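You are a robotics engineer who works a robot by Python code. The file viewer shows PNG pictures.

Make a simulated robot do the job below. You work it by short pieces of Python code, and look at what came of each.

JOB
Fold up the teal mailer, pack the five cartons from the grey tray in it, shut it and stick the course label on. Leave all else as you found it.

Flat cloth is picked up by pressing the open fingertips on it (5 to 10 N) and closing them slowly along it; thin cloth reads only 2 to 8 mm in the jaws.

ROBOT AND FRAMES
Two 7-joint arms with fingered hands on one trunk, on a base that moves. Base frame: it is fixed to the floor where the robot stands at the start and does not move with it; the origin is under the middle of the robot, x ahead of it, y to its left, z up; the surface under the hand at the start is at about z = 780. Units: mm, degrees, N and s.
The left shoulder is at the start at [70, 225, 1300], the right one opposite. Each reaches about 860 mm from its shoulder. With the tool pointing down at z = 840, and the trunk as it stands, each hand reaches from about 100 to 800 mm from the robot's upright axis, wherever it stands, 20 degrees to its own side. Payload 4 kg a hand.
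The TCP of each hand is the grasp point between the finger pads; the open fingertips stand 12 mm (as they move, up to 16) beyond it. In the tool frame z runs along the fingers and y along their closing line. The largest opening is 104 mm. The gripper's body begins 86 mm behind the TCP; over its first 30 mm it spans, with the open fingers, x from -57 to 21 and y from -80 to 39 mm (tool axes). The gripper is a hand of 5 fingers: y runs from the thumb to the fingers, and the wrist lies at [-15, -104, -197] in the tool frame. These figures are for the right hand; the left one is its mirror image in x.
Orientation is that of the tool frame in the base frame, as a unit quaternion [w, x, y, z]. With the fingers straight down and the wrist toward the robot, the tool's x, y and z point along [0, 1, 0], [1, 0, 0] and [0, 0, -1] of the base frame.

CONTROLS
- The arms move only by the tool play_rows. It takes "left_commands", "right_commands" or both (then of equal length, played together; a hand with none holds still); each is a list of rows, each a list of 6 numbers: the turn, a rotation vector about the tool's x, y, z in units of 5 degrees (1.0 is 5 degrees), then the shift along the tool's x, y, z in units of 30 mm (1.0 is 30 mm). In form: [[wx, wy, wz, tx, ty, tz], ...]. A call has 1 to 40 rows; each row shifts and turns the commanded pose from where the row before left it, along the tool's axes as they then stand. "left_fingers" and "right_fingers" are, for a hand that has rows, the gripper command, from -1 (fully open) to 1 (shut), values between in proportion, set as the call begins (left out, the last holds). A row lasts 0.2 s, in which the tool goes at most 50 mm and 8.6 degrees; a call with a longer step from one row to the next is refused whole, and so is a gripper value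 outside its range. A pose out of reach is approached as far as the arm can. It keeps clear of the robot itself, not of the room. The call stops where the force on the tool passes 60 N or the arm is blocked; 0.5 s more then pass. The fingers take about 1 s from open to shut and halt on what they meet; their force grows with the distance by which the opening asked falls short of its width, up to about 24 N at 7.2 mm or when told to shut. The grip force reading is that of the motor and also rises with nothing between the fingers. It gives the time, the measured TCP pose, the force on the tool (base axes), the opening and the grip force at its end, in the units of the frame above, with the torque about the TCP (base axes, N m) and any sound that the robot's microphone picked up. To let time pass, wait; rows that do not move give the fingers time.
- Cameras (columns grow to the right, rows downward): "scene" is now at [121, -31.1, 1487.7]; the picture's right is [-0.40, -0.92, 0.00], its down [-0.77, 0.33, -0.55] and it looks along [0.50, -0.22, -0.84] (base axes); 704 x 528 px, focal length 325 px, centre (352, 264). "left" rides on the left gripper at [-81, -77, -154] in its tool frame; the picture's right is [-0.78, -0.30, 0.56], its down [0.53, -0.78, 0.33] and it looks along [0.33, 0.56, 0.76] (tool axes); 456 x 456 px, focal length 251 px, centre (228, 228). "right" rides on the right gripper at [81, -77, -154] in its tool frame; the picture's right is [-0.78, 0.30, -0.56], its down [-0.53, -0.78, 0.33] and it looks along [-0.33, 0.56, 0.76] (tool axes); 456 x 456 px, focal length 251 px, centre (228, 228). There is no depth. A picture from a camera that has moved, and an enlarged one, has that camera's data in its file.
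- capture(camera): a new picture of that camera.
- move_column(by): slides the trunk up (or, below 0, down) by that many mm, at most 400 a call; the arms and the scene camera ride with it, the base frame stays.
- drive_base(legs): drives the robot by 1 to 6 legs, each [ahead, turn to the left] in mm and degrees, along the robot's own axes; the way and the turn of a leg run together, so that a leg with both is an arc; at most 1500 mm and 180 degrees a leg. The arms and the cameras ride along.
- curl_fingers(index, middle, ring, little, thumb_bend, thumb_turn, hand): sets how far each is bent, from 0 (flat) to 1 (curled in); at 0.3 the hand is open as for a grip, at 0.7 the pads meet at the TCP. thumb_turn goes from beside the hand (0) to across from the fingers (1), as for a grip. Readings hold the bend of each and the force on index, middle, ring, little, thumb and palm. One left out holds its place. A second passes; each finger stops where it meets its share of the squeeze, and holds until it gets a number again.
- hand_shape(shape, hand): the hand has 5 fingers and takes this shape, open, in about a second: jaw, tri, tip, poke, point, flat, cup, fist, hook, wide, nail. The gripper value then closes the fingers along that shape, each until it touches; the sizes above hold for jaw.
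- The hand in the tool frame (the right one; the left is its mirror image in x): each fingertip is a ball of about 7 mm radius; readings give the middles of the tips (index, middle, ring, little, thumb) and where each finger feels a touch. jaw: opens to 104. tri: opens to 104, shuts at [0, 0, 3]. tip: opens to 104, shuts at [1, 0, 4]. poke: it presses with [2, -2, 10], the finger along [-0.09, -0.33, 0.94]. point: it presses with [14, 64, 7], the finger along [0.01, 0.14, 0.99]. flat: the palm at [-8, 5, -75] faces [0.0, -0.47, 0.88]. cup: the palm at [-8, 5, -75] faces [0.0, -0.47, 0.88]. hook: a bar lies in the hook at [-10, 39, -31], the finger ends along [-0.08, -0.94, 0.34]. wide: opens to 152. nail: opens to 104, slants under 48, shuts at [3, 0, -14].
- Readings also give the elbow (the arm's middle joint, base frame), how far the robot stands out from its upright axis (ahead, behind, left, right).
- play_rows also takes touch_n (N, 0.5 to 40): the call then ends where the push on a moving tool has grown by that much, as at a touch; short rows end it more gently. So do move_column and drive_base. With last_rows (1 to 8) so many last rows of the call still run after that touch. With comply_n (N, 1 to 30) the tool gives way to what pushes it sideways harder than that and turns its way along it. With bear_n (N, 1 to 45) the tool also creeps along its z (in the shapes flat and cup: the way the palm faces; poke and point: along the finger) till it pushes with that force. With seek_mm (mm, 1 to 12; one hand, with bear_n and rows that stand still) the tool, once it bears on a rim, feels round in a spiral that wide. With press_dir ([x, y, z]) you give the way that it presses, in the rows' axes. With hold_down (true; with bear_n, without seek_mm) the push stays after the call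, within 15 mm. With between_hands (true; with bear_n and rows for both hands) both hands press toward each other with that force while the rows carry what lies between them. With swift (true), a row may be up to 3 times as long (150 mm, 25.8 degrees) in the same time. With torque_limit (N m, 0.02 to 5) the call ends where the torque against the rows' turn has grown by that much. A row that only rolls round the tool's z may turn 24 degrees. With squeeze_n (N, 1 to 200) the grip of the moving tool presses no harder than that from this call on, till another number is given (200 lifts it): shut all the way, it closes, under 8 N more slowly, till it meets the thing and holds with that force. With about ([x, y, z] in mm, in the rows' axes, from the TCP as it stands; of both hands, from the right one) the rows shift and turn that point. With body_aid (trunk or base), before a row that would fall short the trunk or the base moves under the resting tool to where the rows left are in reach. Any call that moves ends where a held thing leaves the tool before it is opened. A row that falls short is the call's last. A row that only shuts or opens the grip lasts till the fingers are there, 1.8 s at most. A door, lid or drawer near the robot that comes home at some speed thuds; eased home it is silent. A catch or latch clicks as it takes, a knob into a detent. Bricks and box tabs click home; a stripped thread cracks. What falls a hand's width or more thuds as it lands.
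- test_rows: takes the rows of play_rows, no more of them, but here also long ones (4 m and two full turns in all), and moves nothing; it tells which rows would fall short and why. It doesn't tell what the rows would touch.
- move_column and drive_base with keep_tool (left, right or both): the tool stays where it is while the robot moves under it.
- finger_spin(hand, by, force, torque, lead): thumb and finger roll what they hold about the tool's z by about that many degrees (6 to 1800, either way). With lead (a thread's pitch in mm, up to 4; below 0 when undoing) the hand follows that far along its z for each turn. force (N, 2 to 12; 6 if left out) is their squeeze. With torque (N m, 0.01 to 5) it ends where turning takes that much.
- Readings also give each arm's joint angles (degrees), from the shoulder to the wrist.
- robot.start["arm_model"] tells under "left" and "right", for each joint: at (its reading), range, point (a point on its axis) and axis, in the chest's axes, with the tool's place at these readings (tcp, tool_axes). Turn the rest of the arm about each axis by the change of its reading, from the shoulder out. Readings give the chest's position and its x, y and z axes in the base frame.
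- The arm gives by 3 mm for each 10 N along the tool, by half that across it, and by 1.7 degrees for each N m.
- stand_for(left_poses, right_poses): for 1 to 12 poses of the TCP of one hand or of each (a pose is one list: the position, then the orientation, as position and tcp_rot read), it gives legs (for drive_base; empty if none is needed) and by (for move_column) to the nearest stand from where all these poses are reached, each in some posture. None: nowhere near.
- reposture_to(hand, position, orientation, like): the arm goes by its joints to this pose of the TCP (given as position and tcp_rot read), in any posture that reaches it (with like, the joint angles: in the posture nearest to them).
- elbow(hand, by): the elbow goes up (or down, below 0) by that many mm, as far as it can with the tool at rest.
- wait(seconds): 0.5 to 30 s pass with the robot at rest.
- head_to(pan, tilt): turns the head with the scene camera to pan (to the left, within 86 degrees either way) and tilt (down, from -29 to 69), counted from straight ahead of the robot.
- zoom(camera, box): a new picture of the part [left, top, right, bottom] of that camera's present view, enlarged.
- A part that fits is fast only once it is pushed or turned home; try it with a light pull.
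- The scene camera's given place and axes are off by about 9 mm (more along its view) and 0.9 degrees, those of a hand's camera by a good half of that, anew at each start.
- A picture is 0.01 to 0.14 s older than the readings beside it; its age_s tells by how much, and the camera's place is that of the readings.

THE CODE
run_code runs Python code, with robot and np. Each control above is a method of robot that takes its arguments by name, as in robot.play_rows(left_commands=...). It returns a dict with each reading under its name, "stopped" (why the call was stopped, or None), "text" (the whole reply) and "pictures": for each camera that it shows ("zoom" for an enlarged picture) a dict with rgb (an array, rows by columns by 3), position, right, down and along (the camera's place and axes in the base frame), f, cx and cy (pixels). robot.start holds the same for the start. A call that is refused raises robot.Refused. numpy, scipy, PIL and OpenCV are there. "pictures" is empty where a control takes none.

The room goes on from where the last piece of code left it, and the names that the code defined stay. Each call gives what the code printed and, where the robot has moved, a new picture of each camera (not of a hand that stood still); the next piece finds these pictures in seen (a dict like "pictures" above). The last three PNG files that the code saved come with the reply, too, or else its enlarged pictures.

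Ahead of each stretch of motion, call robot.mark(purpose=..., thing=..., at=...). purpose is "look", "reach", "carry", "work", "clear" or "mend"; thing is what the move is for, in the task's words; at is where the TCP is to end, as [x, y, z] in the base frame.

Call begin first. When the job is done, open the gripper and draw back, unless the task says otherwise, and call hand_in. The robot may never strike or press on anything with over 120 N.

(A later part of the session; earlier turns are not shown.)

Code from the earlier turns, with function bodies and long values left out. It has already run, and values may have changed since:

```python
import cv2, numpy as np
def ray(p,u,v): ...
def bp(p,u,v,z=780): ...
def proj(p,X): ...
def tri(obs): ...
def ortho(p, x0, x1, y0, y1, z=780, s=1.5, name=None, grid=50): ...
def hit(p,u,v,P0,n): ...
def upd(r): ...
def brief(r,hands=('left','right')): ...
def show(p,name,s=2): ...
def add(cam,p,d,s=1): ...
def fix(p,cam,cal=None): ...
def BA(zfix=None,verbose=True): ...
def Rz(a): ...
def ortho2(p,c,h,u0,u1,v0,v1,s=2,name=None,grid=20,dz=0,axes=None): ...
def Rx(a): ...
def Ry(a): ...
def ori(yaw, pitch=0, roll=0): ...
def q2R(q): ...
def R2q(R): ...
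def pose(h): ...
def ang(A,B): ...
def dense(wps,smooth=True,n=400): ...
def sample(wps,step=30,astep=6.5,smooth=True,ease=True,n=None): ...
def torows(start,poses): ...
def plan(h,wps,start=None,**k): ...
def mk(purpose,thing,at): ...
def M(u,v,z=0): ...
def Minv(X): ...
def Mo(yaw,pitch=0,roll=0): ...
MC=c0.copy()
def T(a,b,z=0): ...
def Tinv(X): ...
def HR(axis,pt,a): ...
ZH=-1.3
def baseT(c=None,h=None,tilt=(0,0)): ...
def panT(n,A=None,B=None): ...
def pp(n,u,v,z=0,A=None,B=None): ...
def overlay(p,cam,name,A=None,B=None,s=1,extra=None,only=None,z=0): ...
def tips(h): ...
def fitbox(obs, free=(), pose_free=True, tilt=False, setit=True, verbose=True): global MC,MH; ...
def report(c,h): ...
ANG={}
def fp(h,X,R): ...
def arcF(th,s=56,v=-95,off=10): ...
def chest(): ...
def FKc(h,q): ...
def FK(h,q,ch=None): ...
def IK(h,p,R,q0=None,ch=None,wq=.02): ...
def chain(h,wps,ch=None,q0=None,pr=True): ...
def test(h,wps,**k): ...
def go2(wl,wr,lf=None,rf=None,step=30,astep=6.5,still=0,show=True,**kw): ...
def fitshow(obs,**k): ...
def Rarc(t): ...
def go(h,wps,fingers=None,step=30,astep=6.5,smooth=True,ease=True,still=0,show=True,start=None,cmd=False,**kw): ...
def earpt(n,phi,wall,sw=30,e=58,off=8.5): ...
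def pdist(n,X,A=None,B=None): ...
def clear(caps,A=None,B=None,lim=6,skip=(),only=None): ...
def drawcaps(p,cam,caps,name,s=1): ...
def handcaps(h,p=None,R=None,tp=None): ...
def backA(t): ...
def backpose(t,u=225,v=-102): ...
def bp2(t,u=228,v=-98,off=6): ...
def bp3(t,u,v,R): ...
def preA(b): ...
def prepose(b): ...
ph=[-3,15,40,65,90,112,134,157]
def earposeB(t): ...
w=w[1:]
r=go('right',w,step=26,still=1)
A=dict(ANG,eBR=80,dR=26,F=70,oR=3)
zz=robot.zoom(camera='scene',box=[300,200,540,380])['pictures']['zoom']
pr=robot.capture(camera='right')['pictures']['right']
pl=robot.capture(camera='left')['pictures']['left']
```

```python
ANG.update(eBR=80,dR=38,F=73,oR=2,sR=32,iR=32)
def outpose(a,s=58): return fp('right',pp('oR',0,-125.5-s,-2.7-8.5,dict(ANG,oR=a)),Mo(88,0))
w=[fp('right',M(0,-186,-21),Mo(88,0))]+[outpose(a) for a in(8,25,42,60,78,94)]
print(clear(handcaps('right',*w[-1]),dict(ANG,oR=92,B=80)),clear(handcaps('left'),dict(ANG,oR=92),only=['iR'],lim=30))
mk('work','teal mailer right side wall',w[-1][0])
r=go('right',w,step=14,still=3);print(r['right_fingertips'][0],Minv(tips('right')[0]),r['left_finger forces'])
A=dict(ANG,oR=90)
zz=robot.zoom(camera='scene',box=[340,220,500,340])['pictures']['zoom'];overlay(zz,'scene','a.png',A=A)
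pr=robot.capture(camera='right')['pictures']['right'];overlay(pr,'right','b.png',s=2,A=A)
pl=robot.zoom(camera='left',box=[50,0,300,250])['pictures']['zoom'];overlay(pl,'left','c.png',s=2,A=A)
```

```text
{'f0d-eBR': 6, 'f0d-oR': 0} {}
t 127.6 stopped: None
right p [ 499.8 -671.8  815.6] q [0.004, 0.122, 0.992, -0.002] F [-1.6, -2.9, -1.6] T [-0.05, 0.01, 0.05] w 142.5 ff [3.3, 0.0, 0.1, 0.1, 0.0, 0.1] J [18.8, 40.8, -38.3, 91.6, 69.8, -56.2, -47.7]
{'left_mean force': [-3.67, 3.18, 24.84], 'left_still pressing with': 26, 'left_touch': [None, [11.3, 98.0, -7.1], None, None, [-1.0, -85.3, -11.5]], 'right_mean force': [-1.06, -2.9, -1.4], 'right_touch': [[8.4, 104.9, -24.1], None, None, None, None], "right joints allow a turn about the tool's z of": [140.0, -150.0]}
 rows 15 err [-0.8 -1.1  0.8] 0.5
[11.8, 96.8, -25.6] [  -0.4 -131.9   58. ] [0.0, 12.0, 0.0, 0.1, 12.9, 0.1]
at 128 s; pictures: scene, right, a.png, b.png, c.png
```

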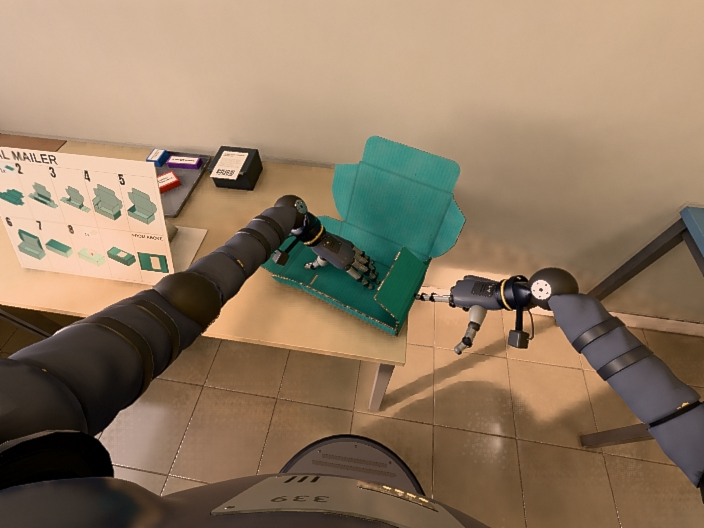

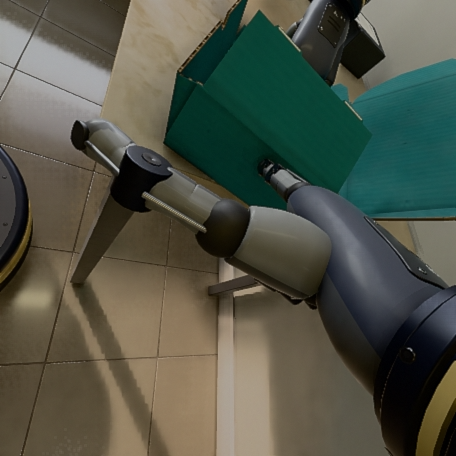

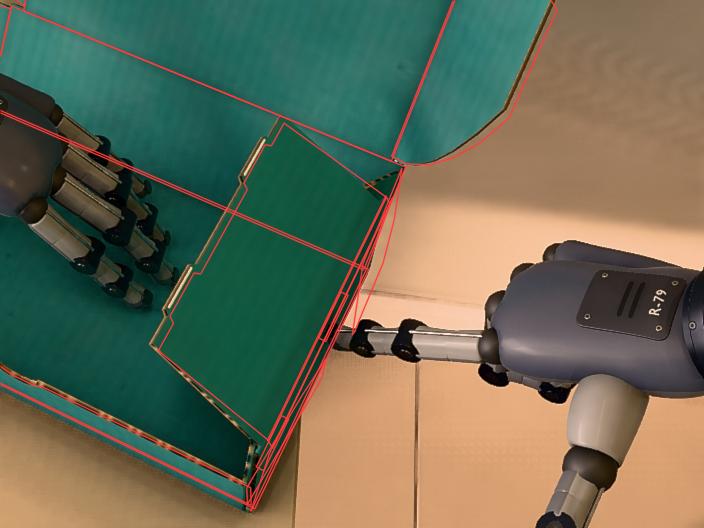

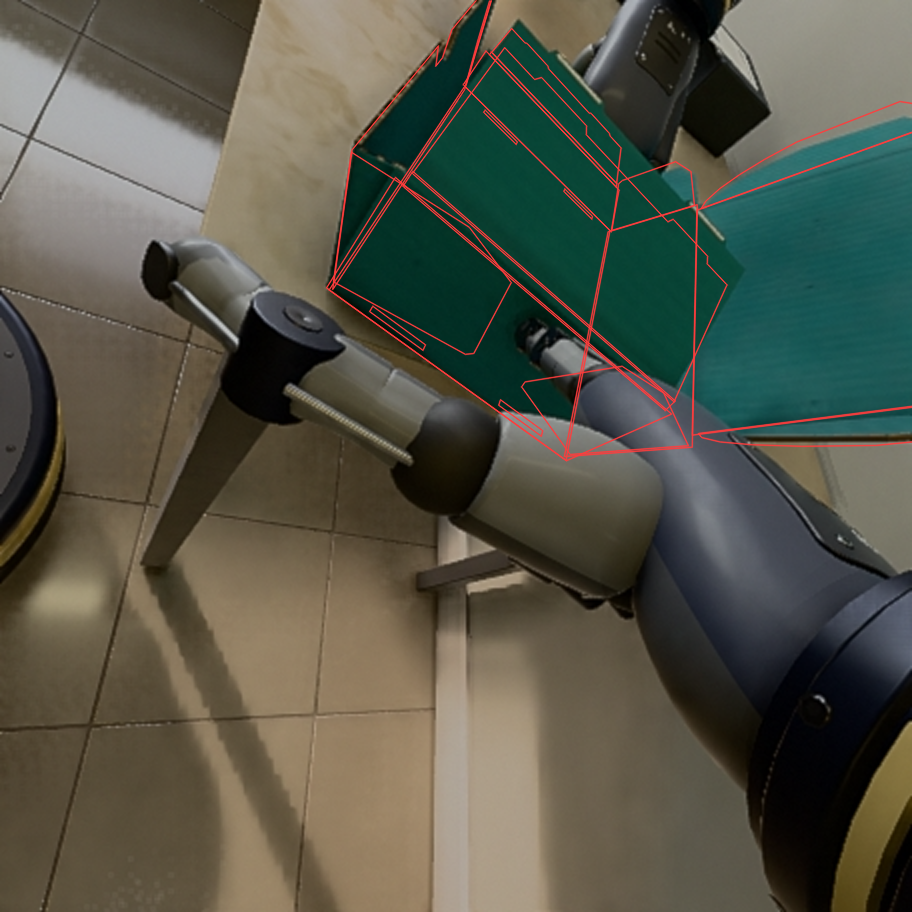

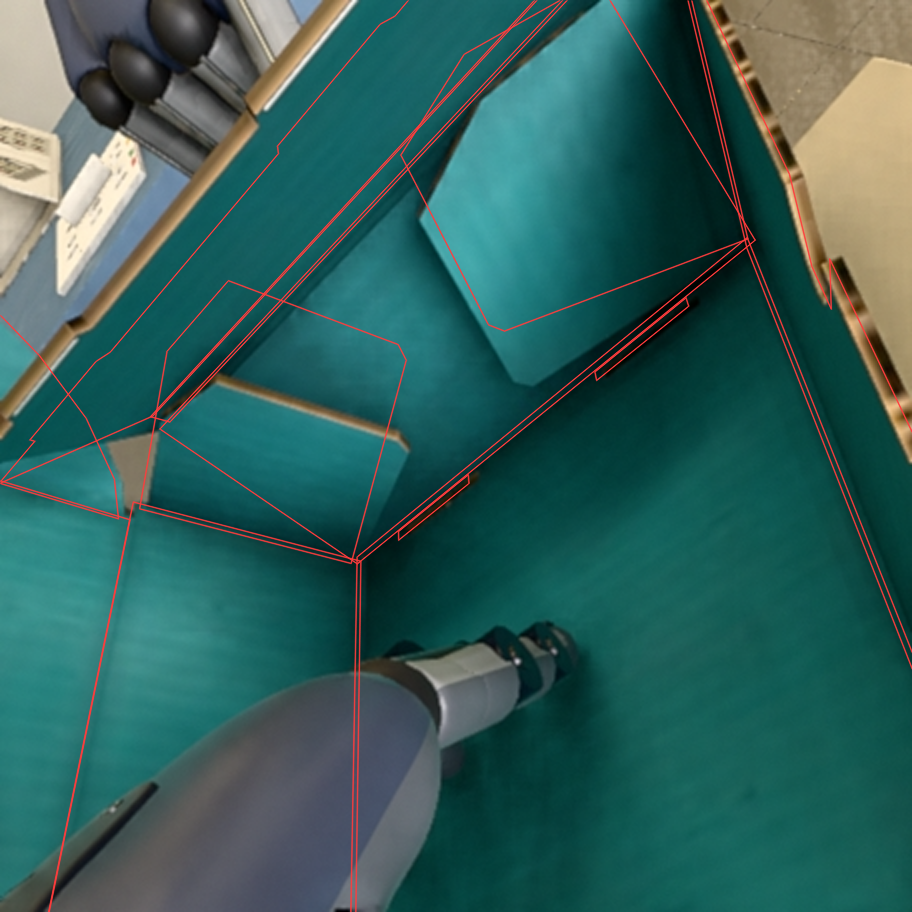

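```python
from scipy.optimize import minimize
def sim(Bstart,B0,grav,kB=3.0,kp=0.7,p0=80,mu=0.3,alpha=91,split=.5,verbose=True):
    # moments N*mm, per degree
    top=np.array([(e,np.interp(e,[0,52.5,77],[68.5,65.5,52.8])) for e in list(np.linspace(0,52.5,12))+list(np.linspace(56,77,7))])
    def pts(B,ph):
        b=np.radians(B);p=np.radians(ph);e,s=top.T
        n=e*np.sin(p);w=3-e*np.cos(p)
        return np.stack([81.5+s*np.cos(b)-n*np.sin(b),w+1.3,s*np.sin(b)+n*np.cos(b)],1)
    def geo(beta,al):
        a=np.radians(al);H1=71.8*np.array([-np.cos(a),np.sin(a)]);a2=a+np.radians(beta*split);H2=H1+6.4*np.array([-np.cos(a2),np.sin(a2)]);a3=a+np.radians(beta)
        d=np.array([-np.cos(a3),np.sin(a3)]);return H2,d,np.array([d[1],-d[0]])
    def pen(B,ph,beta,al):
        X=pts(B,ph);H2,d,n=geo(beta,al);Y=X[:,1:]-H2;g=Y@n-1.3;g=np.where((X[:,0]<79)&(Y@d>-3),g,np.maximum(g,0)+1e-3);return np.maximum(-g,0),X,Y@d
    x=np.array([Bstart,p0],float);out=[];N=0
    steps=[(64,a) for a in np.arange(60,alpha,1.)]+[(b,alpha) for b in np.arange(64,150,1.)]
    for beta,al in steps:
        x0=x.copy()
        for it in range(3):
            p,X,s=pen(*x,beta,al);k=int(np.argmax(p)) if p.max()>0 else 11
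            X0=pts(*x0)[k]
            def E(y):
                p,X,s=pen(*y,beta,al);H2,d,n=geo(beta,al);D=X[k]-X0
                sl=np.hypot(D[0],D[1:]@d-(1.2 if al<alpha else 0)*.75)
                b=np.radians(y[0])
                return (.5*kB*(y[0]-B0)**2+.5*kp*(y[1]-p0)**2)*np.pi/180+grav*np.sin(b+.04)+.5*30*p.max()**2+mu*N*np.sqrt(sl**2+1e-4)+50*max(y[0]-92,0)**2
            r=minimize(E,x,method='Nelder-Mead',options=dict(xatol=1e-3,fatol=1e-6,initial_simplex=[x,x+[.7,0],x+[0,.7]]));x=r.x
            N=.5*N+.5*30*pen(*x,beta,al)[0].max()
        out.append((al,beta,x[0],x[1],N))
    return np.array(out)
for args in(dict(Bstart=64,B0=72,grav=58),dict(Bstart=64,B0=72,grav=58,kp=.45),dict(Bstart=73,B0=74,grav=3)):
    o=sim(**args);print(args);print(o[[20,30,36,42,48,54,60,68,76,86,96,106,116]].T)
```

```text
{'Bstart': 64, 'B0': 72, 'grav': 58}
[[ 80.   90.   91.   91.   91.   91.   91.   91.   91.   91.   91.   91.   91. ]
 [ 64.   64.   69.   75.   81.   87.   93.  101.  109.  119.  129.  139.  149. ]
 [ 65.   67.   68.8  70.5  72.9  75.9  78.9  64.3  64.3  64.3  64.3  64.3  64.3]
 [ 84.6  99.6 102.7 105.  107.1 108.5 107.7  80.   80.   80.   80.   80.   80. ]
 [  0.1   0.8   1.1   1.6   2.1   2.4   2.    0.    0.    0.    0.    0.    0. ]]
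{'Bstart': 64, 'B0': 72, 'grav': 58, 'kp': 0.45}
[[ 80.   90.   91.   91.   91.   91.   91.   91.   91.   91.   91.   91.   91. ]
 [ 64.   64.   69.   75.   81.   87.   93.  101.  109.  119.  129.  139.  149. ]
 [ 64.9  66.7  68.2  69.9  72.3  75.4  78.9  80.1  64.3  64.3  64.3  64.3  64.3]
 [ 84.7  99.9 103.2 105.9 108.7 111.  111.7  97.2  80.   80.   80.   80.   80. ]
 [  0.1   0.5   0.8   1.2   1.7   2.2   2.3   0.9   0.    0.    0.    0.    0. ]]
{'Bstart': 73, 'B0': 74, 'grav': 3}
[[ 80.   90.   91.   91.   91.   91.   91.   91.   91.   91.   91.   91.   91. ]
 [ 64.   64.   69.   75.   81.   87.   93.  101.  109.  119.  129.  139.  149. ]
 [ 73.8  75.3  76.3  76.8  77.3  77.8  73.8  73.8  73.8  73.8  73.8  73.8  73.8]
 [ 80.   90.9  91.9  92.2  92.2  91.8  80.   80.   80.   80.   80.   80.   80. ]
 [  0.    0.4   0.6   0.7   0.7   0.6   0.    0.    0.    0.    0.    0.    0. ]]
at 128 s; pictures: none, as the robot has not moved
```

```python
def W(w,z,u=-14): return M(u,-125.5+w,z)
w=[outpose(75),outpose(52),(W(-150,40),Mo(89,22)),(W(-120,88),Mo(90,50))]
chain('right',w[-1:]);test('right',w)
mk('reach','teal mailer right side wall',w[-1][0])
r=go('right',w[:2],step=20,cmd=True,show=False)
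r=go('right',w[2:],step=26,fingers=-1,still=2);print(r['right_fingertips'],r['right_bend'])
A=dict(ANG,oR=50)
zz=robot.zoom(camera='scene',box=[340,200,540,350])['pictures']['zoom'];overlay(zz,'scene','a.png',A=A)
pr=robot.capture(camera='right')['pictures']['right'];overlay(pr,'right','b.png',s=2,A=A)
pl=robot.zoom(camera='left',box=[50,0,300,250])['pictures']['zoom'];overlay(pl,'left','c.png',s=2,A=A)
```

```text
q [  -1.   25.    2.   77.  115.  -77. -101.] e 0.0 elb [ 145. -897.  999.] wr [ 444. -900.  918.]
every row is in reach
t 132.5 stopped: None
right p [ 476.5 -684.3  871.4] q [0.042, 0.094, 0.901, 0.423] F [-0.3, 0.0, 0.5] T [0.0, -0.01, 0.0] w 103.4 ff [0.0, 0.0, 0.1, 0.1, 0.0, 0.1] J [0.0, 33.9, -10.7, 76.4, 128.7, -69.0, -106.9]
{'left_mean force': [-3.85, 2.69, 24.94], 'left_still pressing with': 26, 'left_touch': [None, [11.0, 98.5, -6.2], None, None, [-0.7, -84.3, -12.1]], 'right_mean force': [-0.04, 0.12, -0.12], "right joints allow a turn about the tool's z of": [100.0, -100.0]}
 rows 12 err [ 1.6 -1.1  0.6] 0.4
[[5.5, 59.8, 3.6], [-10.9, 59.0, 4.6], [-27.8, 59.7, -0.1], [-42.8, 57.2, -18.8], [0.5, -60.5, 1.7]] [0.3, 0.3, 0.3, 0.31, 0.3, 0.97]
at 132 s; pictures: scene, right, a.png, b.png, c.png
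```

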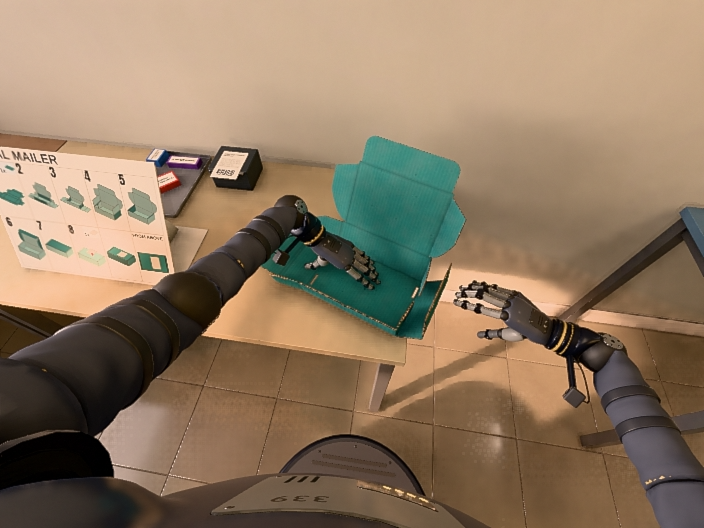

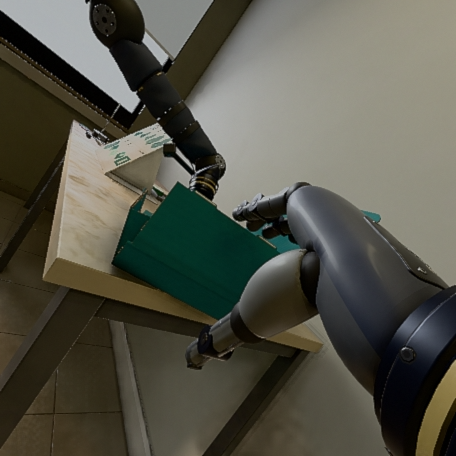

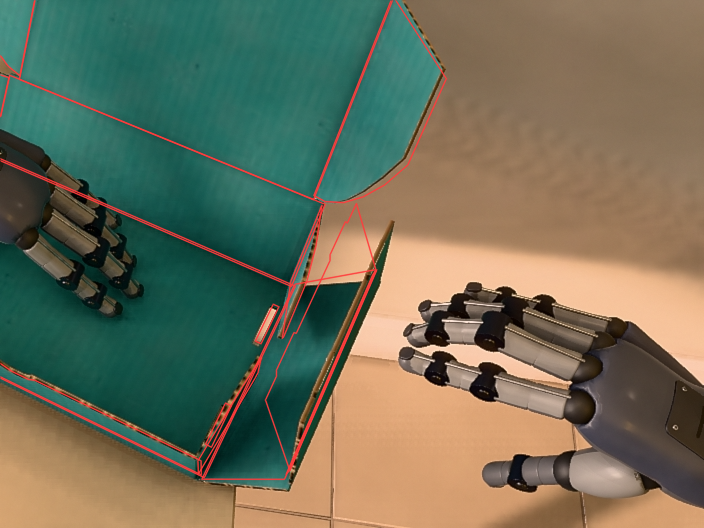

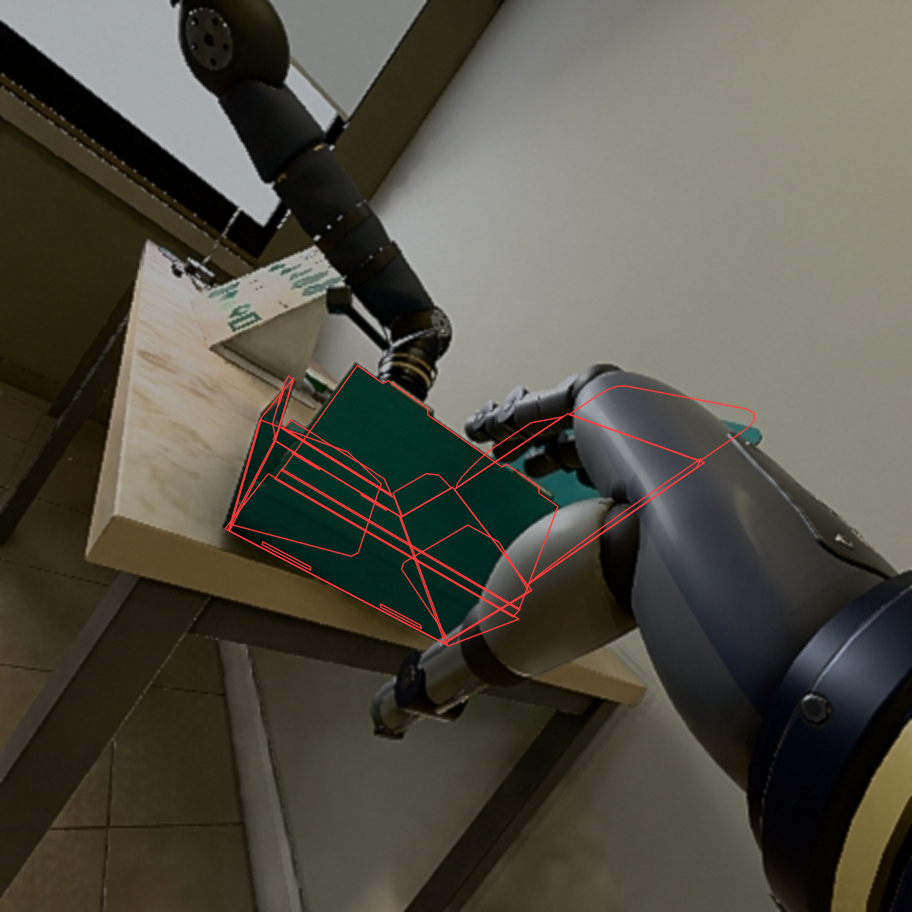

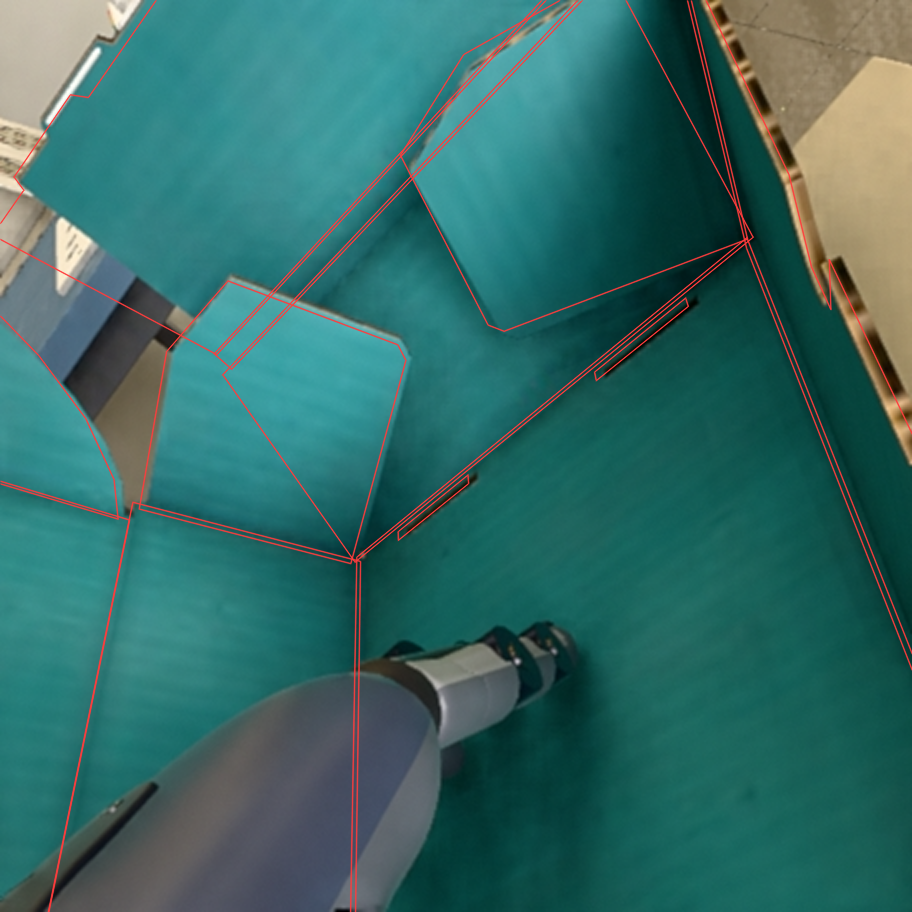

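```python
ANG.update(oR=38)
fitshow([(zz,'scene',dict(Rinner_far=(392,221),Rinner_near=(297,441),Router_near=(289,490),RBslot_far=(276,306),FwallR=(197,458)),1),(pr,'right',dict(Rinner_near=(356,363),FwallR=(261,418)),2),(pl,'left',dict(RBslot_far=(402,540),RBslot_near=(474,476),RFslot_near=(693,299),RBear1=(232,277),RFear1=(410,173)),2)],free=['oR','iR','F','eFR','eBR'])
JO=np.array([[5.6,58.5,3.2],[-11.3,59.3,4],[-27.7,59.2,0],[-43.3,57,-19],[0,-59.4,2.2]]);JS=np.array([[6,7,4],[-11,7,4],[-27,8,0],[-42,10,-12],[0,-8,3.]])
def jawtips(op,h='right'):
    t=1-op/104;x=JO+(JS-JO)*t
    return x*([1,1,1] if h=='right' else [-1,1,1])
def byT(Tw,pitch,op,u=-14,h='right'):
    R=Mo(90,pitch);return (W(Tw[0],Tw[1],u)-R@jawtips(op)[4],R)
def Tw(al,s,off=8.5):
    a=np.radians(al);return np.array([-s*np.cos(a)-off*np.sin(a),ZH+s*np.sin(a)-off*np.cos(a)])
def SA(al,be,**k): return dict(ANG,oR=al,sR=be/2,iR=be/2,**k)
seq=[(byT(Tw(38,45)+[-22,4],56,104),104,SA(38,64))]+[(byT(Tw(a,s),p,104),104,SA(a,64)) for a,s,p in((38,45,58),(52,42,59),(66,38,59),(80,35,59))]
seq+=[(byT(Tw(91,s),p,62),62,SA(91,b,B=B,F=77,eBR=100,eFR=92)) for s,p,b,B in((52,55,64,68),(48,44,70,70),(46,30,90,76),(46,14,110,80))]
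for w,op,A in seq:
    tp=jawtips(op);X=w[0]+w[1]@tp[1];Y=np.linalg.inv(panT('iR',A))@np.append(X,1)
    print(np.round(Minv(X)),'s_i %.0f gap %.0f'%(-Y[1]-203.7,-Y[2]-9.7),clear(handcaps('right',*w,tp),A,lim=5))
chain('right',[s[0] for s in seq]);test('right',[s[0] for s in seq]);
```

```text
c [ 539.2 -445.2] h -12.79 z/tilt [782.8  -0.   -0. ] {'oR': np.float64(43.7), 'iR': np.float64(23.8), 'F': np.float64(74.8), 'eFR': np.float64(87.5), 'eBR': np.float64(80.9)}
{'Rinner_near': (1.8, -14.8), 'RBslot_far': (0.2, -3.7), 'RFear1': (-2.1, -0.0)}
moved [-0.2  0.7  0. ] -0.86
[  -3. -120.  121.] s_i 84 gap -56 {'f3p-iR': 4, 'f3m-iR': 2}
[  -3. -102.  119.] s_i 86 gap -74 {'thumb-oR': -7, 'thumb-sR': -7, 'f0p-iR': 3, 'f3p-iR': -5, 'f3m-iR': 1, 'thumb-iR': -4}
[ -3. -95. 127.] s_i 92 gap -47 {'thumb-oR': -1, 'thumb-sR': 1, 'f3m-iR': -1, 'f3d-iR': 1, 'thumb-iR': 5}
[ -3. -86. 131.] s_i 90 gap -22 {'thumb-oR': -1}
[ -3. -77. 133.] s_i 81 gap 4 {'thumb-eFR': 4, 'thumb-oR': -1}
[ -3. -88. 113.] s_i 46 gap 11 {'thumb-eFR': 3, 'thumb-oR': -1}
[ -3. -77.  99.] s_i 49 gap -0 {'thumb-eFR': 4, 'thumb-oR': -1, 'f0d-iR': 0, 'f1d-iR': 0, 'f2d-iR': 3}
[ -3. -66.  82.] s_i 54 gap -0 {'thumb-eFR': 4, 'thumb-oR': -1, 'f0d-iR': 0, 'f1d-iR': 0, 'f2d-iR': 3}
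[ -3. -58.  62.] s_i 61 gap 2 {'thumb-eFR': 4, 'thumb-oR': -1, 'thumb-sR': 4, 'f0d-iR': 2, 'f1d-iR': 2}
q [   5.   23.  -15.   70.  127.  -66. -112.] e 0.0 elb [ 174. -876.  995.] wr [ 456. -815.  881.]
q [   7.   20.  -15.   67.  127.  -67. -114.] e 0.0 elb [ 182. -859.  991.] wr [ 461. -796.  870.]
q [   7.   19.  -15.   68.  127.  -66. -113.] e 0.0 elb [ 182. -855.  990.] wr [ 462. -789.  873.]
q [   8.   19.  -16.   68.  127.  -65. -113.] e 0.0 elb [ 184. -852.  990.] wr [ 464. -780.  877.]
q [   8.   18.  -16.   69.  126.  -64. -113.] e 0.0 elb [ 186. -847.  989.] wr [ 466. -771.  879.]
q [   8.   20.  -18.   73.  123.  -60. -108.] e 0.0 elb [ 184. -859.  992.] wr [ 466. -772.  894.]
q [  9.  24. -24.  80. 113. -51. -96.] e 0.0 elb [ 193. -879. 1001.] wr [ 469. -757.  928.]
q [ 14.  28. -32.  86.  94. -45. -74.] e 0.0 elb [ 217. -893. 1015.] wr [ 476. -728.  968.]
q [ 20.  27. -38.  89.  69. -51. -49.] e 0.0 elb [ 246. -881. 1023.] wr [ 486. -685. 1005.]
every row is in reach
at 132 s; pictures: scene
```

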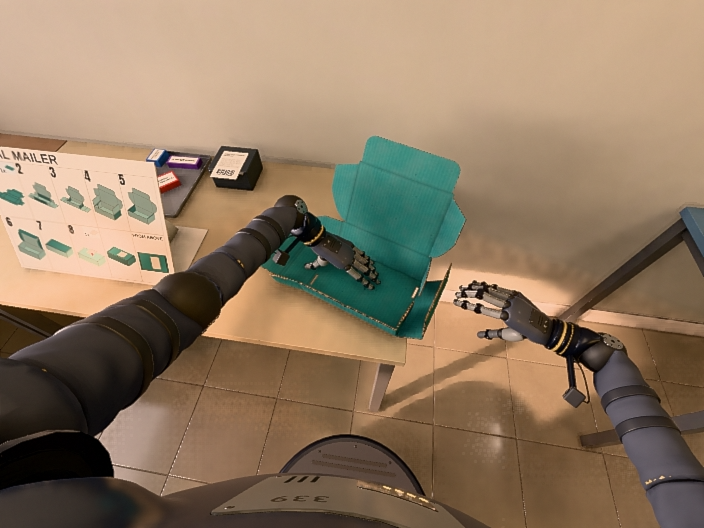

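```python
MC=np.array([539.3,-445.9,MC[2]]);MH=-11.95
ANG.update(oR=43,sR=29,iR=29)
overlay(zz,'scene','a.png');overlay(pr,'right','b.png',s=2)
U=-20
seq=[(byT(Tw(43,52)+[-25,6],57,104,U),104,SA(43,58))]+[(byT(Tw(a,s),p,104,U),104,SA(a,60)) for a,s,p in((43,52,60),(55,50,61),(68,47,61),(82,43,60))]
for w,op,A in seq:
    tp=jawtips(op);X=w[0]+w[1]@tp[1];Y=np.linalg.inv(panT('iR',A))@np.append(X,1)
    print(np.round(Minv(X)),'s_i %.0f gap %.0f'%(-Y[1]-203.7,-Y[2]-9.7),clear(handcaps('right',*w,tp),A,lim=7))
```

```text
[  -9. -128.  133.] s_i 87 gap -44 {}
[  -9. -108.  130.] s_i 90 gap -61 {'thumb-oR': -3, 'thumb-sR': -3, 'f0p-iR': 7, 'f3p-iR': 2, 'f3m-iR': 3, 'thumb-iR': 0}
[  -9. -102.  138.] s_i 94 gap -36 {'thumb-oR': -1, 'thumb-sR': 2, 'thumb-iR': 6}
[ -9. -92. 142.] s_i 92 gap -12 {'thumb-oR': -1}
[ -9. -79. 142.] s_i 83 gap 11 {'thumb-eFR': 5, 'thumb-oR': -1}
at 132 s; pictures: a.png, b.png
```

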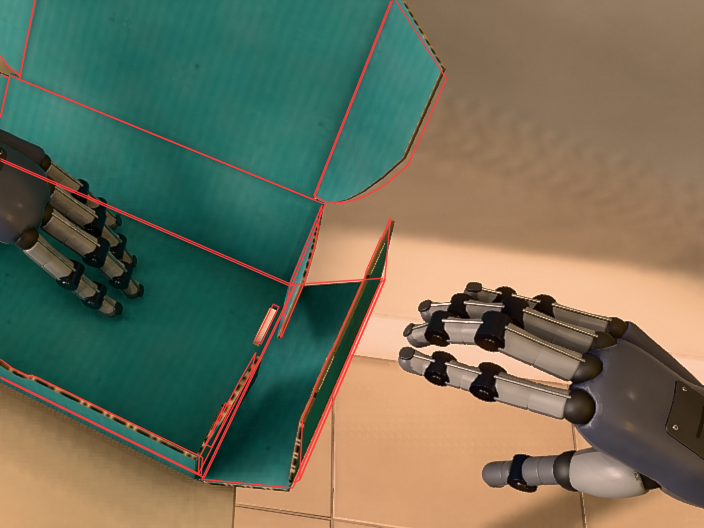

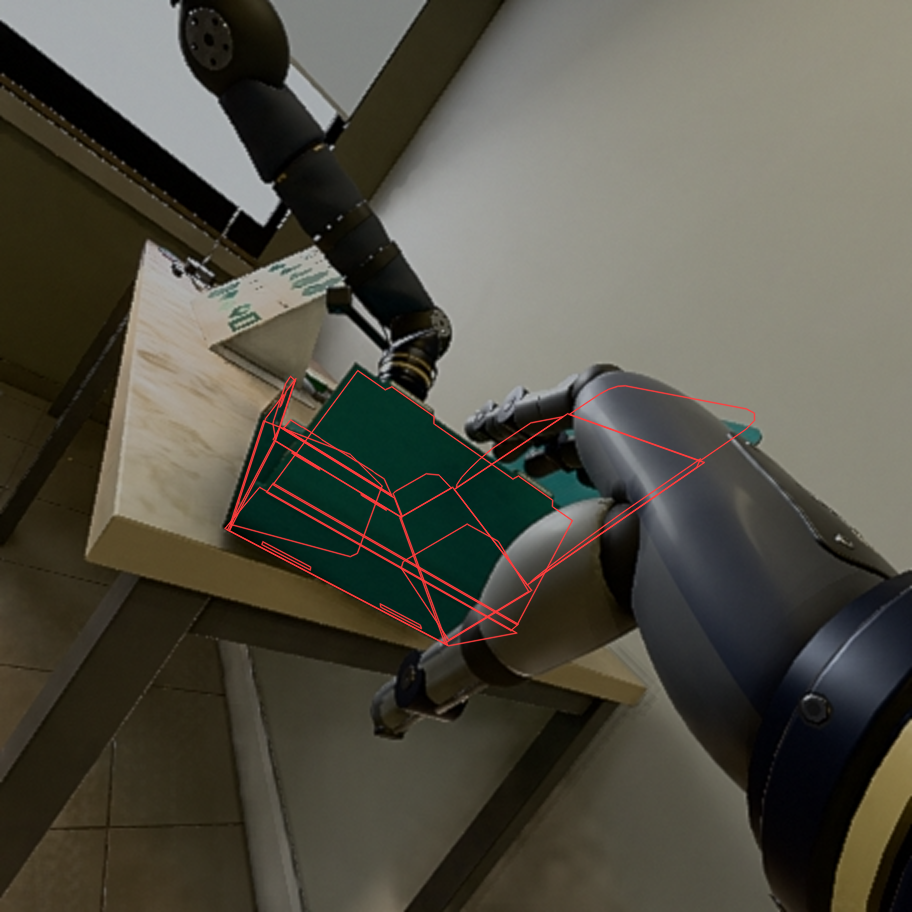

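```python
w=[s[0] for s in seq]
mk('work','teal mailer right side wall',w[-1][0])
r=go('right',w,step=16,still=1);print([Minv(t) for t in tips('right')],r['left_finger forces'])
def look(A=None,box=[340,200,540,350],lb=[50,0,300,250]):
    global zz,pr,pl
    zz=robot.zoom(camera='scene',box=box)['pictures']['zoom'];overlay(zz,'scene','a.png',A=A)
    pr=robot.capture(camera='right')['pictures']['right'];overlay(pr,'right','b.png',s=2,A=A)
    pl=robot.zoom(camera='left',box=lb)['pictures']['zoom'];overlay(pl,'left','c.png',s=2,A=A)
look(SA(82,60))
```

```text
t 135.3 stopped: None
right p [ 495.  -551.1  876.3] q [0.049, 0.09, 0.863, 0.495] F [-0.2, -1.7, -0.2] T [-0.12, 0.05, 0.01] w 103.7 ff [0.1, 0.0, 0.1, 0.1, 1.9, 0.0] J [7.0, 18.5, -15.9, 70.9, 126.1, -64.8, -111.0]
{'left_still pressing with': 26, 'left_touch': [None, [11.2, 98.0, -6.9], None, None, [-1.0, -85.3, -11.6]], 'right_touch': [None, None, None, None, [0.2, -56.7, 6.9]], "right joints allow a turn about the tool's z of": [100.0, -100.0]}
 rows 12 err [-1.5  0.3  0.9] 0.5
[array([-26.9, -78.8, 143.3]), array([-10.6, -78.3, 142. ]), array([  6.4, -81.9, 144.9]), array([ 21.5, -99.3, 152.2]), array([ -21.3, -141.7,   40.5])] [0.0, 11.8, 0.0, 0.0, 12.9, 0.1]
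at 135 s; pictures: scene, right, a.png, b.png, c.png
```

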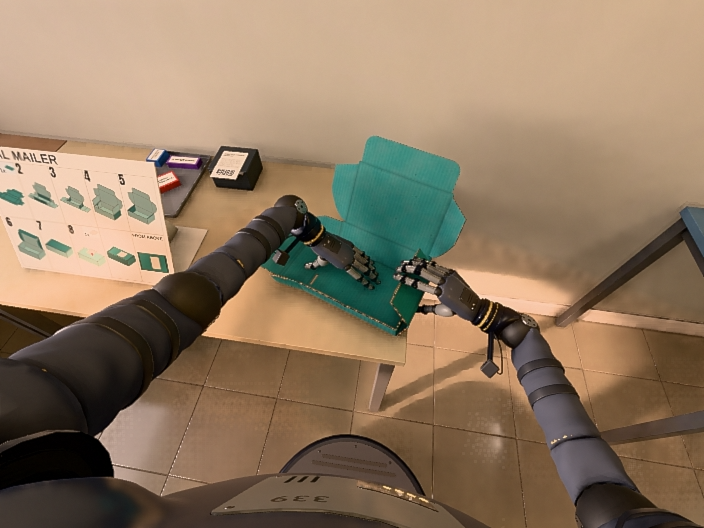

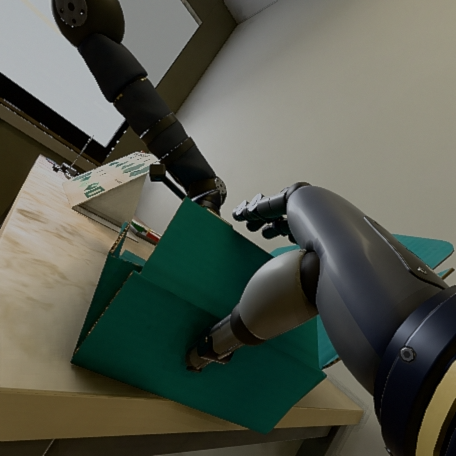

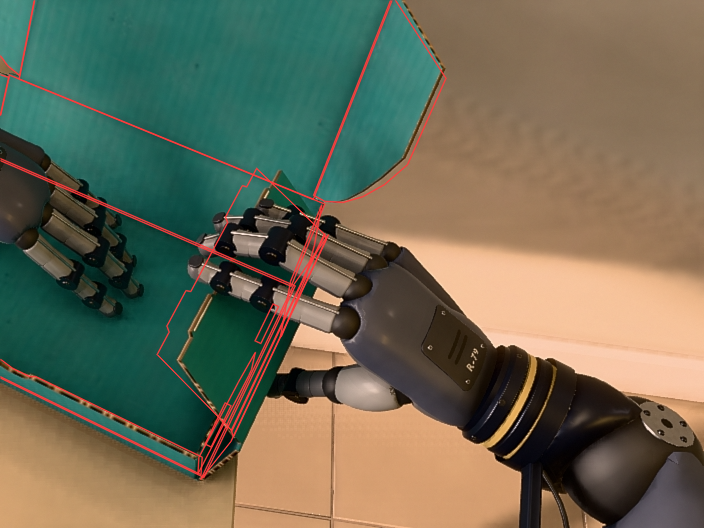

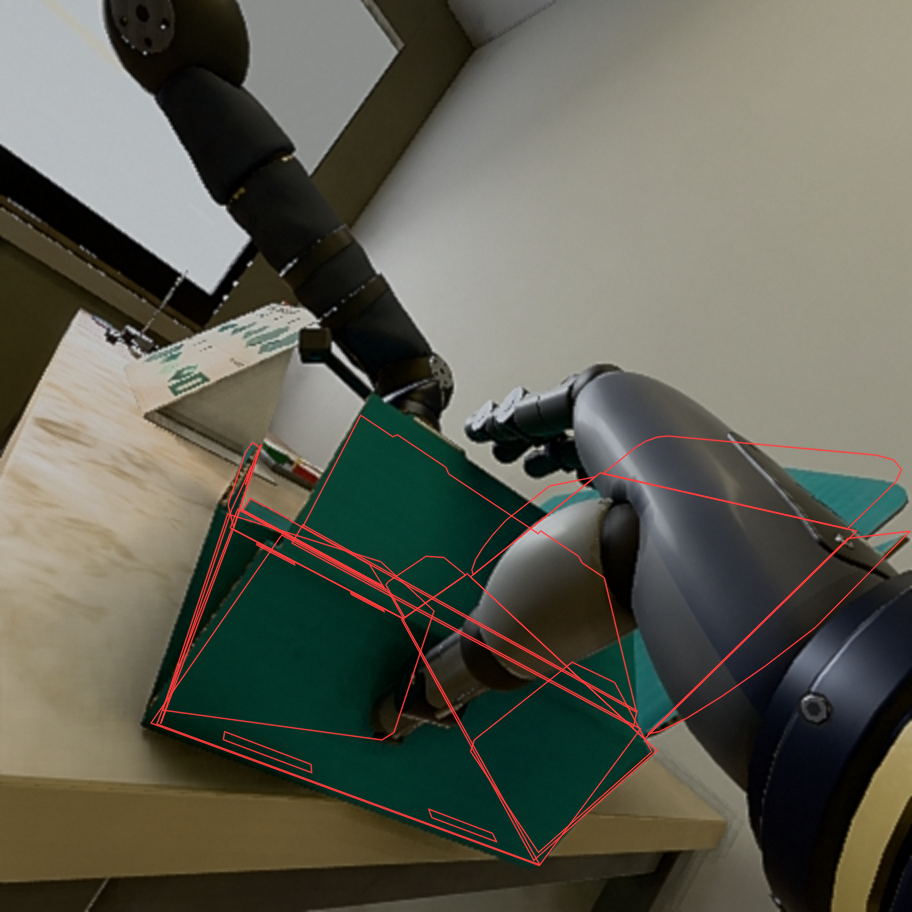

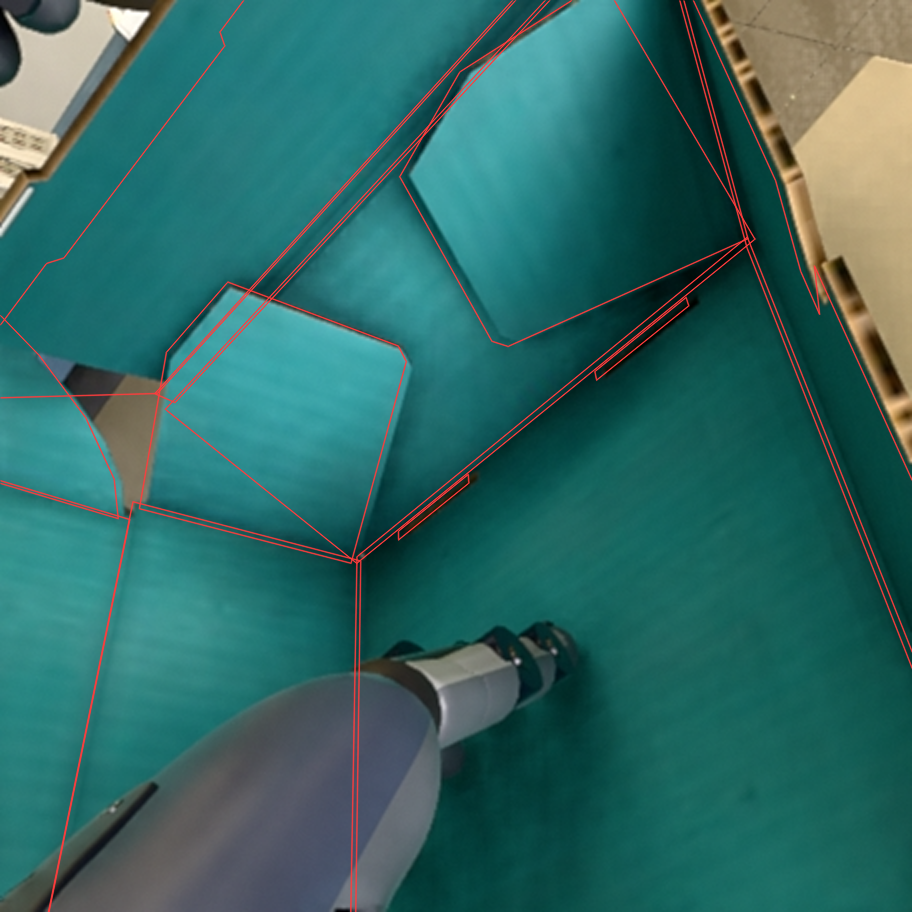

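```python
seq=[(byT(Tw(a,s),p,62,U),62,SA(a,b,B=B,F=77,eBR=100,eFR=92)) for a,s,p,b,B in((84,54,59,58,66),(86,49,48,68,70),(88,46,34,86,75),(91,46,18,104,80))]
for w,op,A in seq:
    tp=jawtips(op);X=w[0]+w[1]@tp[1];Y=np.linalg.inv(panT('iR',A))@np.append(X,1)
    print(np.round(Minv(X)),'s_i %.0f gap %.0f'%(-Y[1]-203.7,-Y[2]-9.7))
w=[s[0] for s in seq]
mk('work','teal mailer right side wall',w[-1][0])
r=go('right',w,step=10,astep=5,fingers=1-62/52,still=3,cmd=True);print([Minv(t) for t in tips('right')],r['left_finger forces'],r['right_fingertips'])
look(SA(90,104,B=80,F=78,eBR=98,eFR=90))
```

```text
[ -9. -99. 117.] s_i 50 gap 4
[ -9. -85. 103.] s_i 50 gap -3
[ -9. -71.  86.] s_i 54 gap -3
[ -9. -60.  67.] s_i 59 gap 0
t 138.6 stopped: None
right p [ 498.9 -535.1  843.5] q [0.017, 0.107, 0.982, 0.158] F [3.2, -1.0, 2.6] T [0.05, -0.02, -0.09] w 66.0 ff [9.1, 0.0, 1.6, 4.5, 12.3, 0.0] J [22.4, 32.4, -45.5, 89.9, 79.2, -42.2, -52.2]
{'left_mean force': [-4.0, 3.11, 25.14], 'left_still pressing with': 26, 'left_touch': [None, [10.9, 98.4, -7.6], None, None, [-1.1, -84.5, -11.9]], 'right_mean force': [2.29, -0.89, 1.58], 'right_touch': [[9.2, 39.2, -13.0], None, [-28.1, 37.5, -10.4], [-42.8, 38.2, -14.1], [0.5, -41.7, 2.6]], "right joints allow a turn about the tool's z of": [90.0, -160.0]}
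 rows 14 err [-0.7  1.8  1.5] 0.6
[array([-25.9, -60.1,  68.2]), array([ -9.8, -62. ,  69.2]), array([  7.4, -62. ,  71.6]), array([ 21.1, -59.7,  86.8]), array([ -21.1, -138.7,   43.1])] [0.0, 11.6, 0.1, 0.0, 13.1, 0.0] [[5.1, 36.1, 4.0], [-11.0, 34.7, 2.5], [-28.2, 35.6, 0.3], [-41.8, 42.6, -13.4], [-0.3, -46.4, 3.2]]
at 139 s; pictures: scene, right, a.png, b.png, c.png
```

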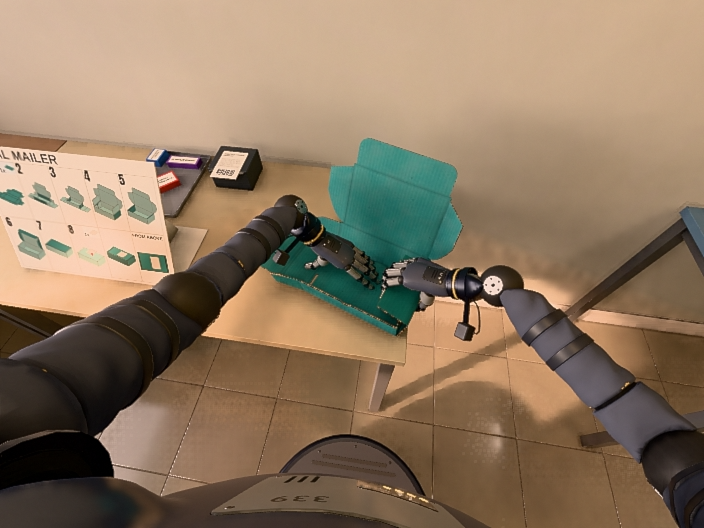

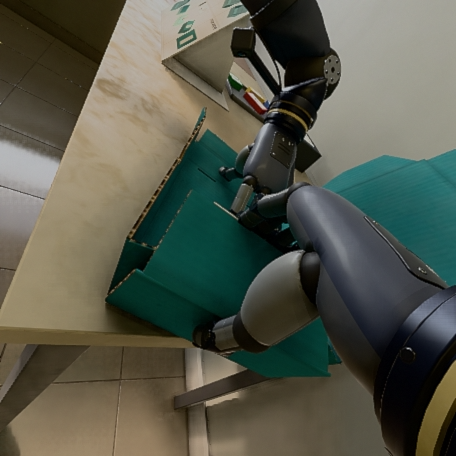

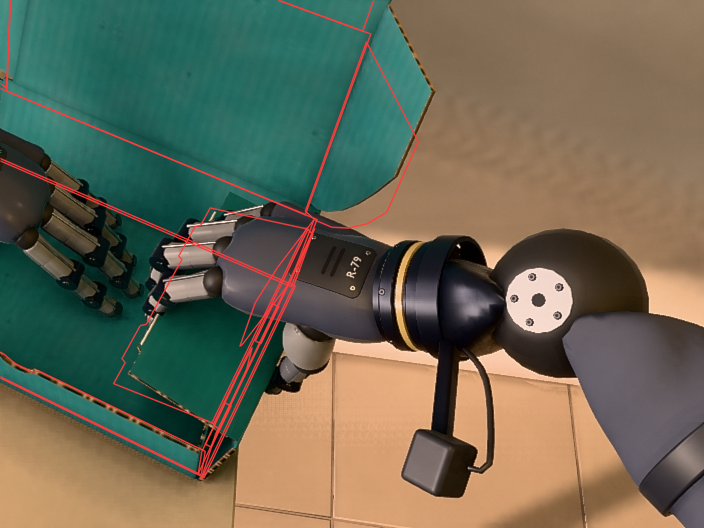

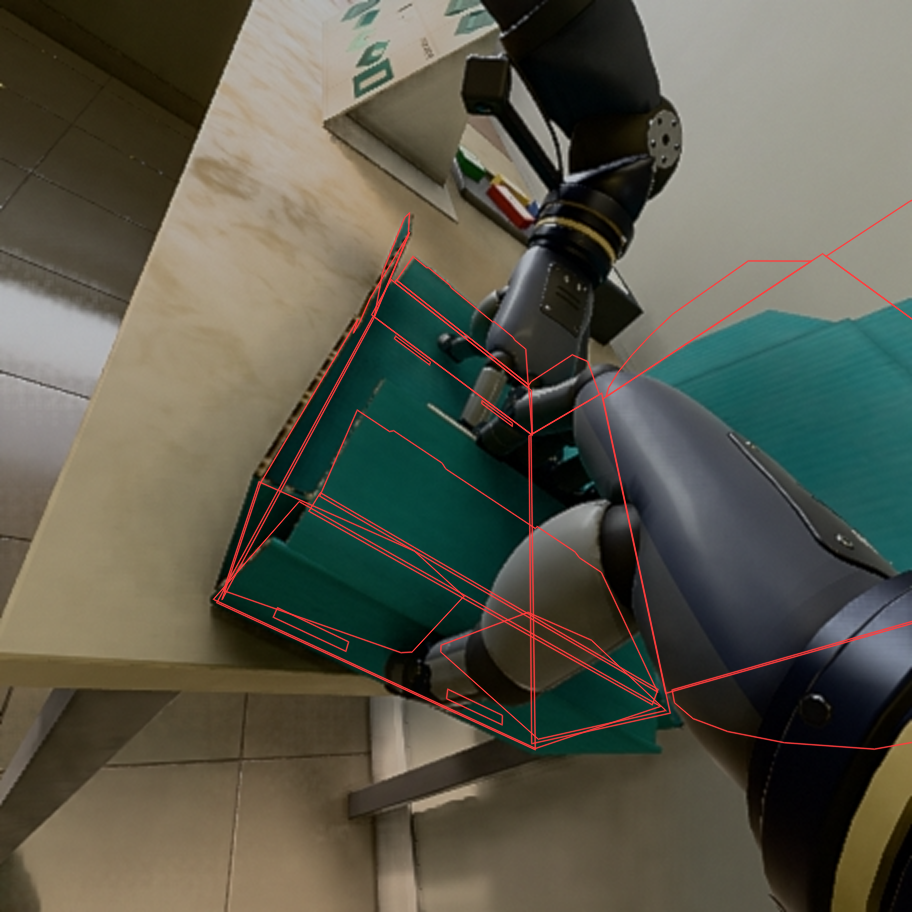

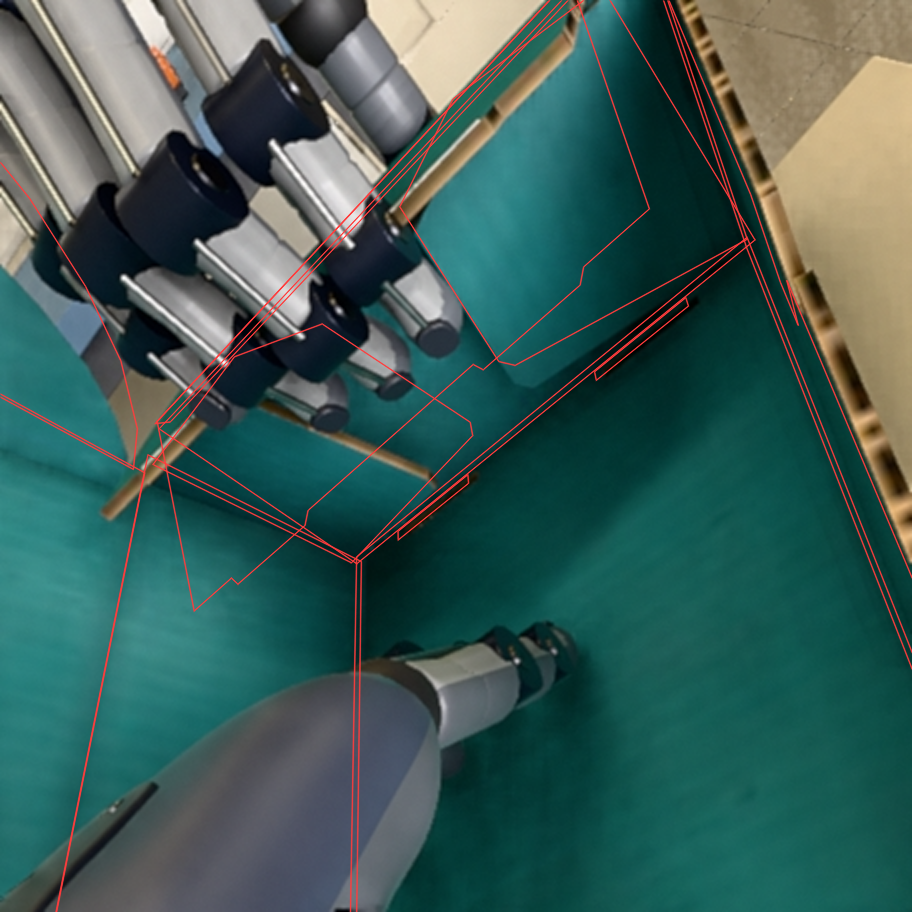

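```python
ANG.update(SA(80,90,B=70,F=76,eBR=105,eFR=98))
z6=robot.zoom(camera='scene',box=[320,120,480,240])['pictures']['zoom']
fitshow([(zz,'scene',dict(Rinner_far=(232,192),Rinner_near=(131,374),Router_near=(237,446),Rflap1=(434,92)),1),(pr,'right',dict(Rinner_near=(384,380),Router_near=(273,540),Router_far=(660,752),FwallR=(258,474),BwallR=(682,727),Lflap1=(770,311),lidL=(850,319),baseFR=(211,597)),2),(pl,'left',dict(Rinner_far=(105,513),RBear0=(432,478),RFear0=(517,380),RFear1=(415,225),RBslot_far=(402,540),RBslot_near=(474,476),RFslot_near=(693,299)),2)],free=['oR','sR','iR','F','B','eFR','eBR','lid','dR'])
overlay(zz,'scene','a.png');overlay(pr,'right','b.png',s=2);overlay(pl,'left','c.png',s=2)
print([np.linalg.inv(panT('iR'))@np.append(t,1) for t in tips('right')])
```

```text
c [ 538.9 -446.1] h -12.75 z/tilt [782.8   0.    0. ] {'oR': np.float64(78.0), 'sR': np.float64(90.6), 'iR': np.float64(-0.6), 'F': np.float64(78.1), 'B': np.float64(72.1), 'eFR': np.float64(99.4), 'eBR': np.float64(117.2), 'lid': np.float64(-3.0), 'dR': np.float64(44.7)}
{'Rinner_far': (1.3, 1.9), 'Router_near': (-0.5, -1.9), 'Router_far': (1.3, -1.5), 'BwallR': (-2.1, -1.0), 'baseFR': (2.5, -2.2), 'RFear0': (-3.0, 0.7), 'RFear1': (-2.4, 0.2), 'RBslot_far': (0.1, -4.5)}
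moved [-0.4 -0.2  0. ] -0.8
[array([ -24.7, -275.7,   15.9,    1. ]), array([  -8.6, -274.2,   14.6,    1. ]), array([   8.6, -275. ,   12.3,    1. ]), array([  22.2, -280.5,   -2. ,    1. ]), array([ -18.9, -193.6,   24.3,    1. ])]
at 139 s; pictures: a.png, b.png, c.png
```

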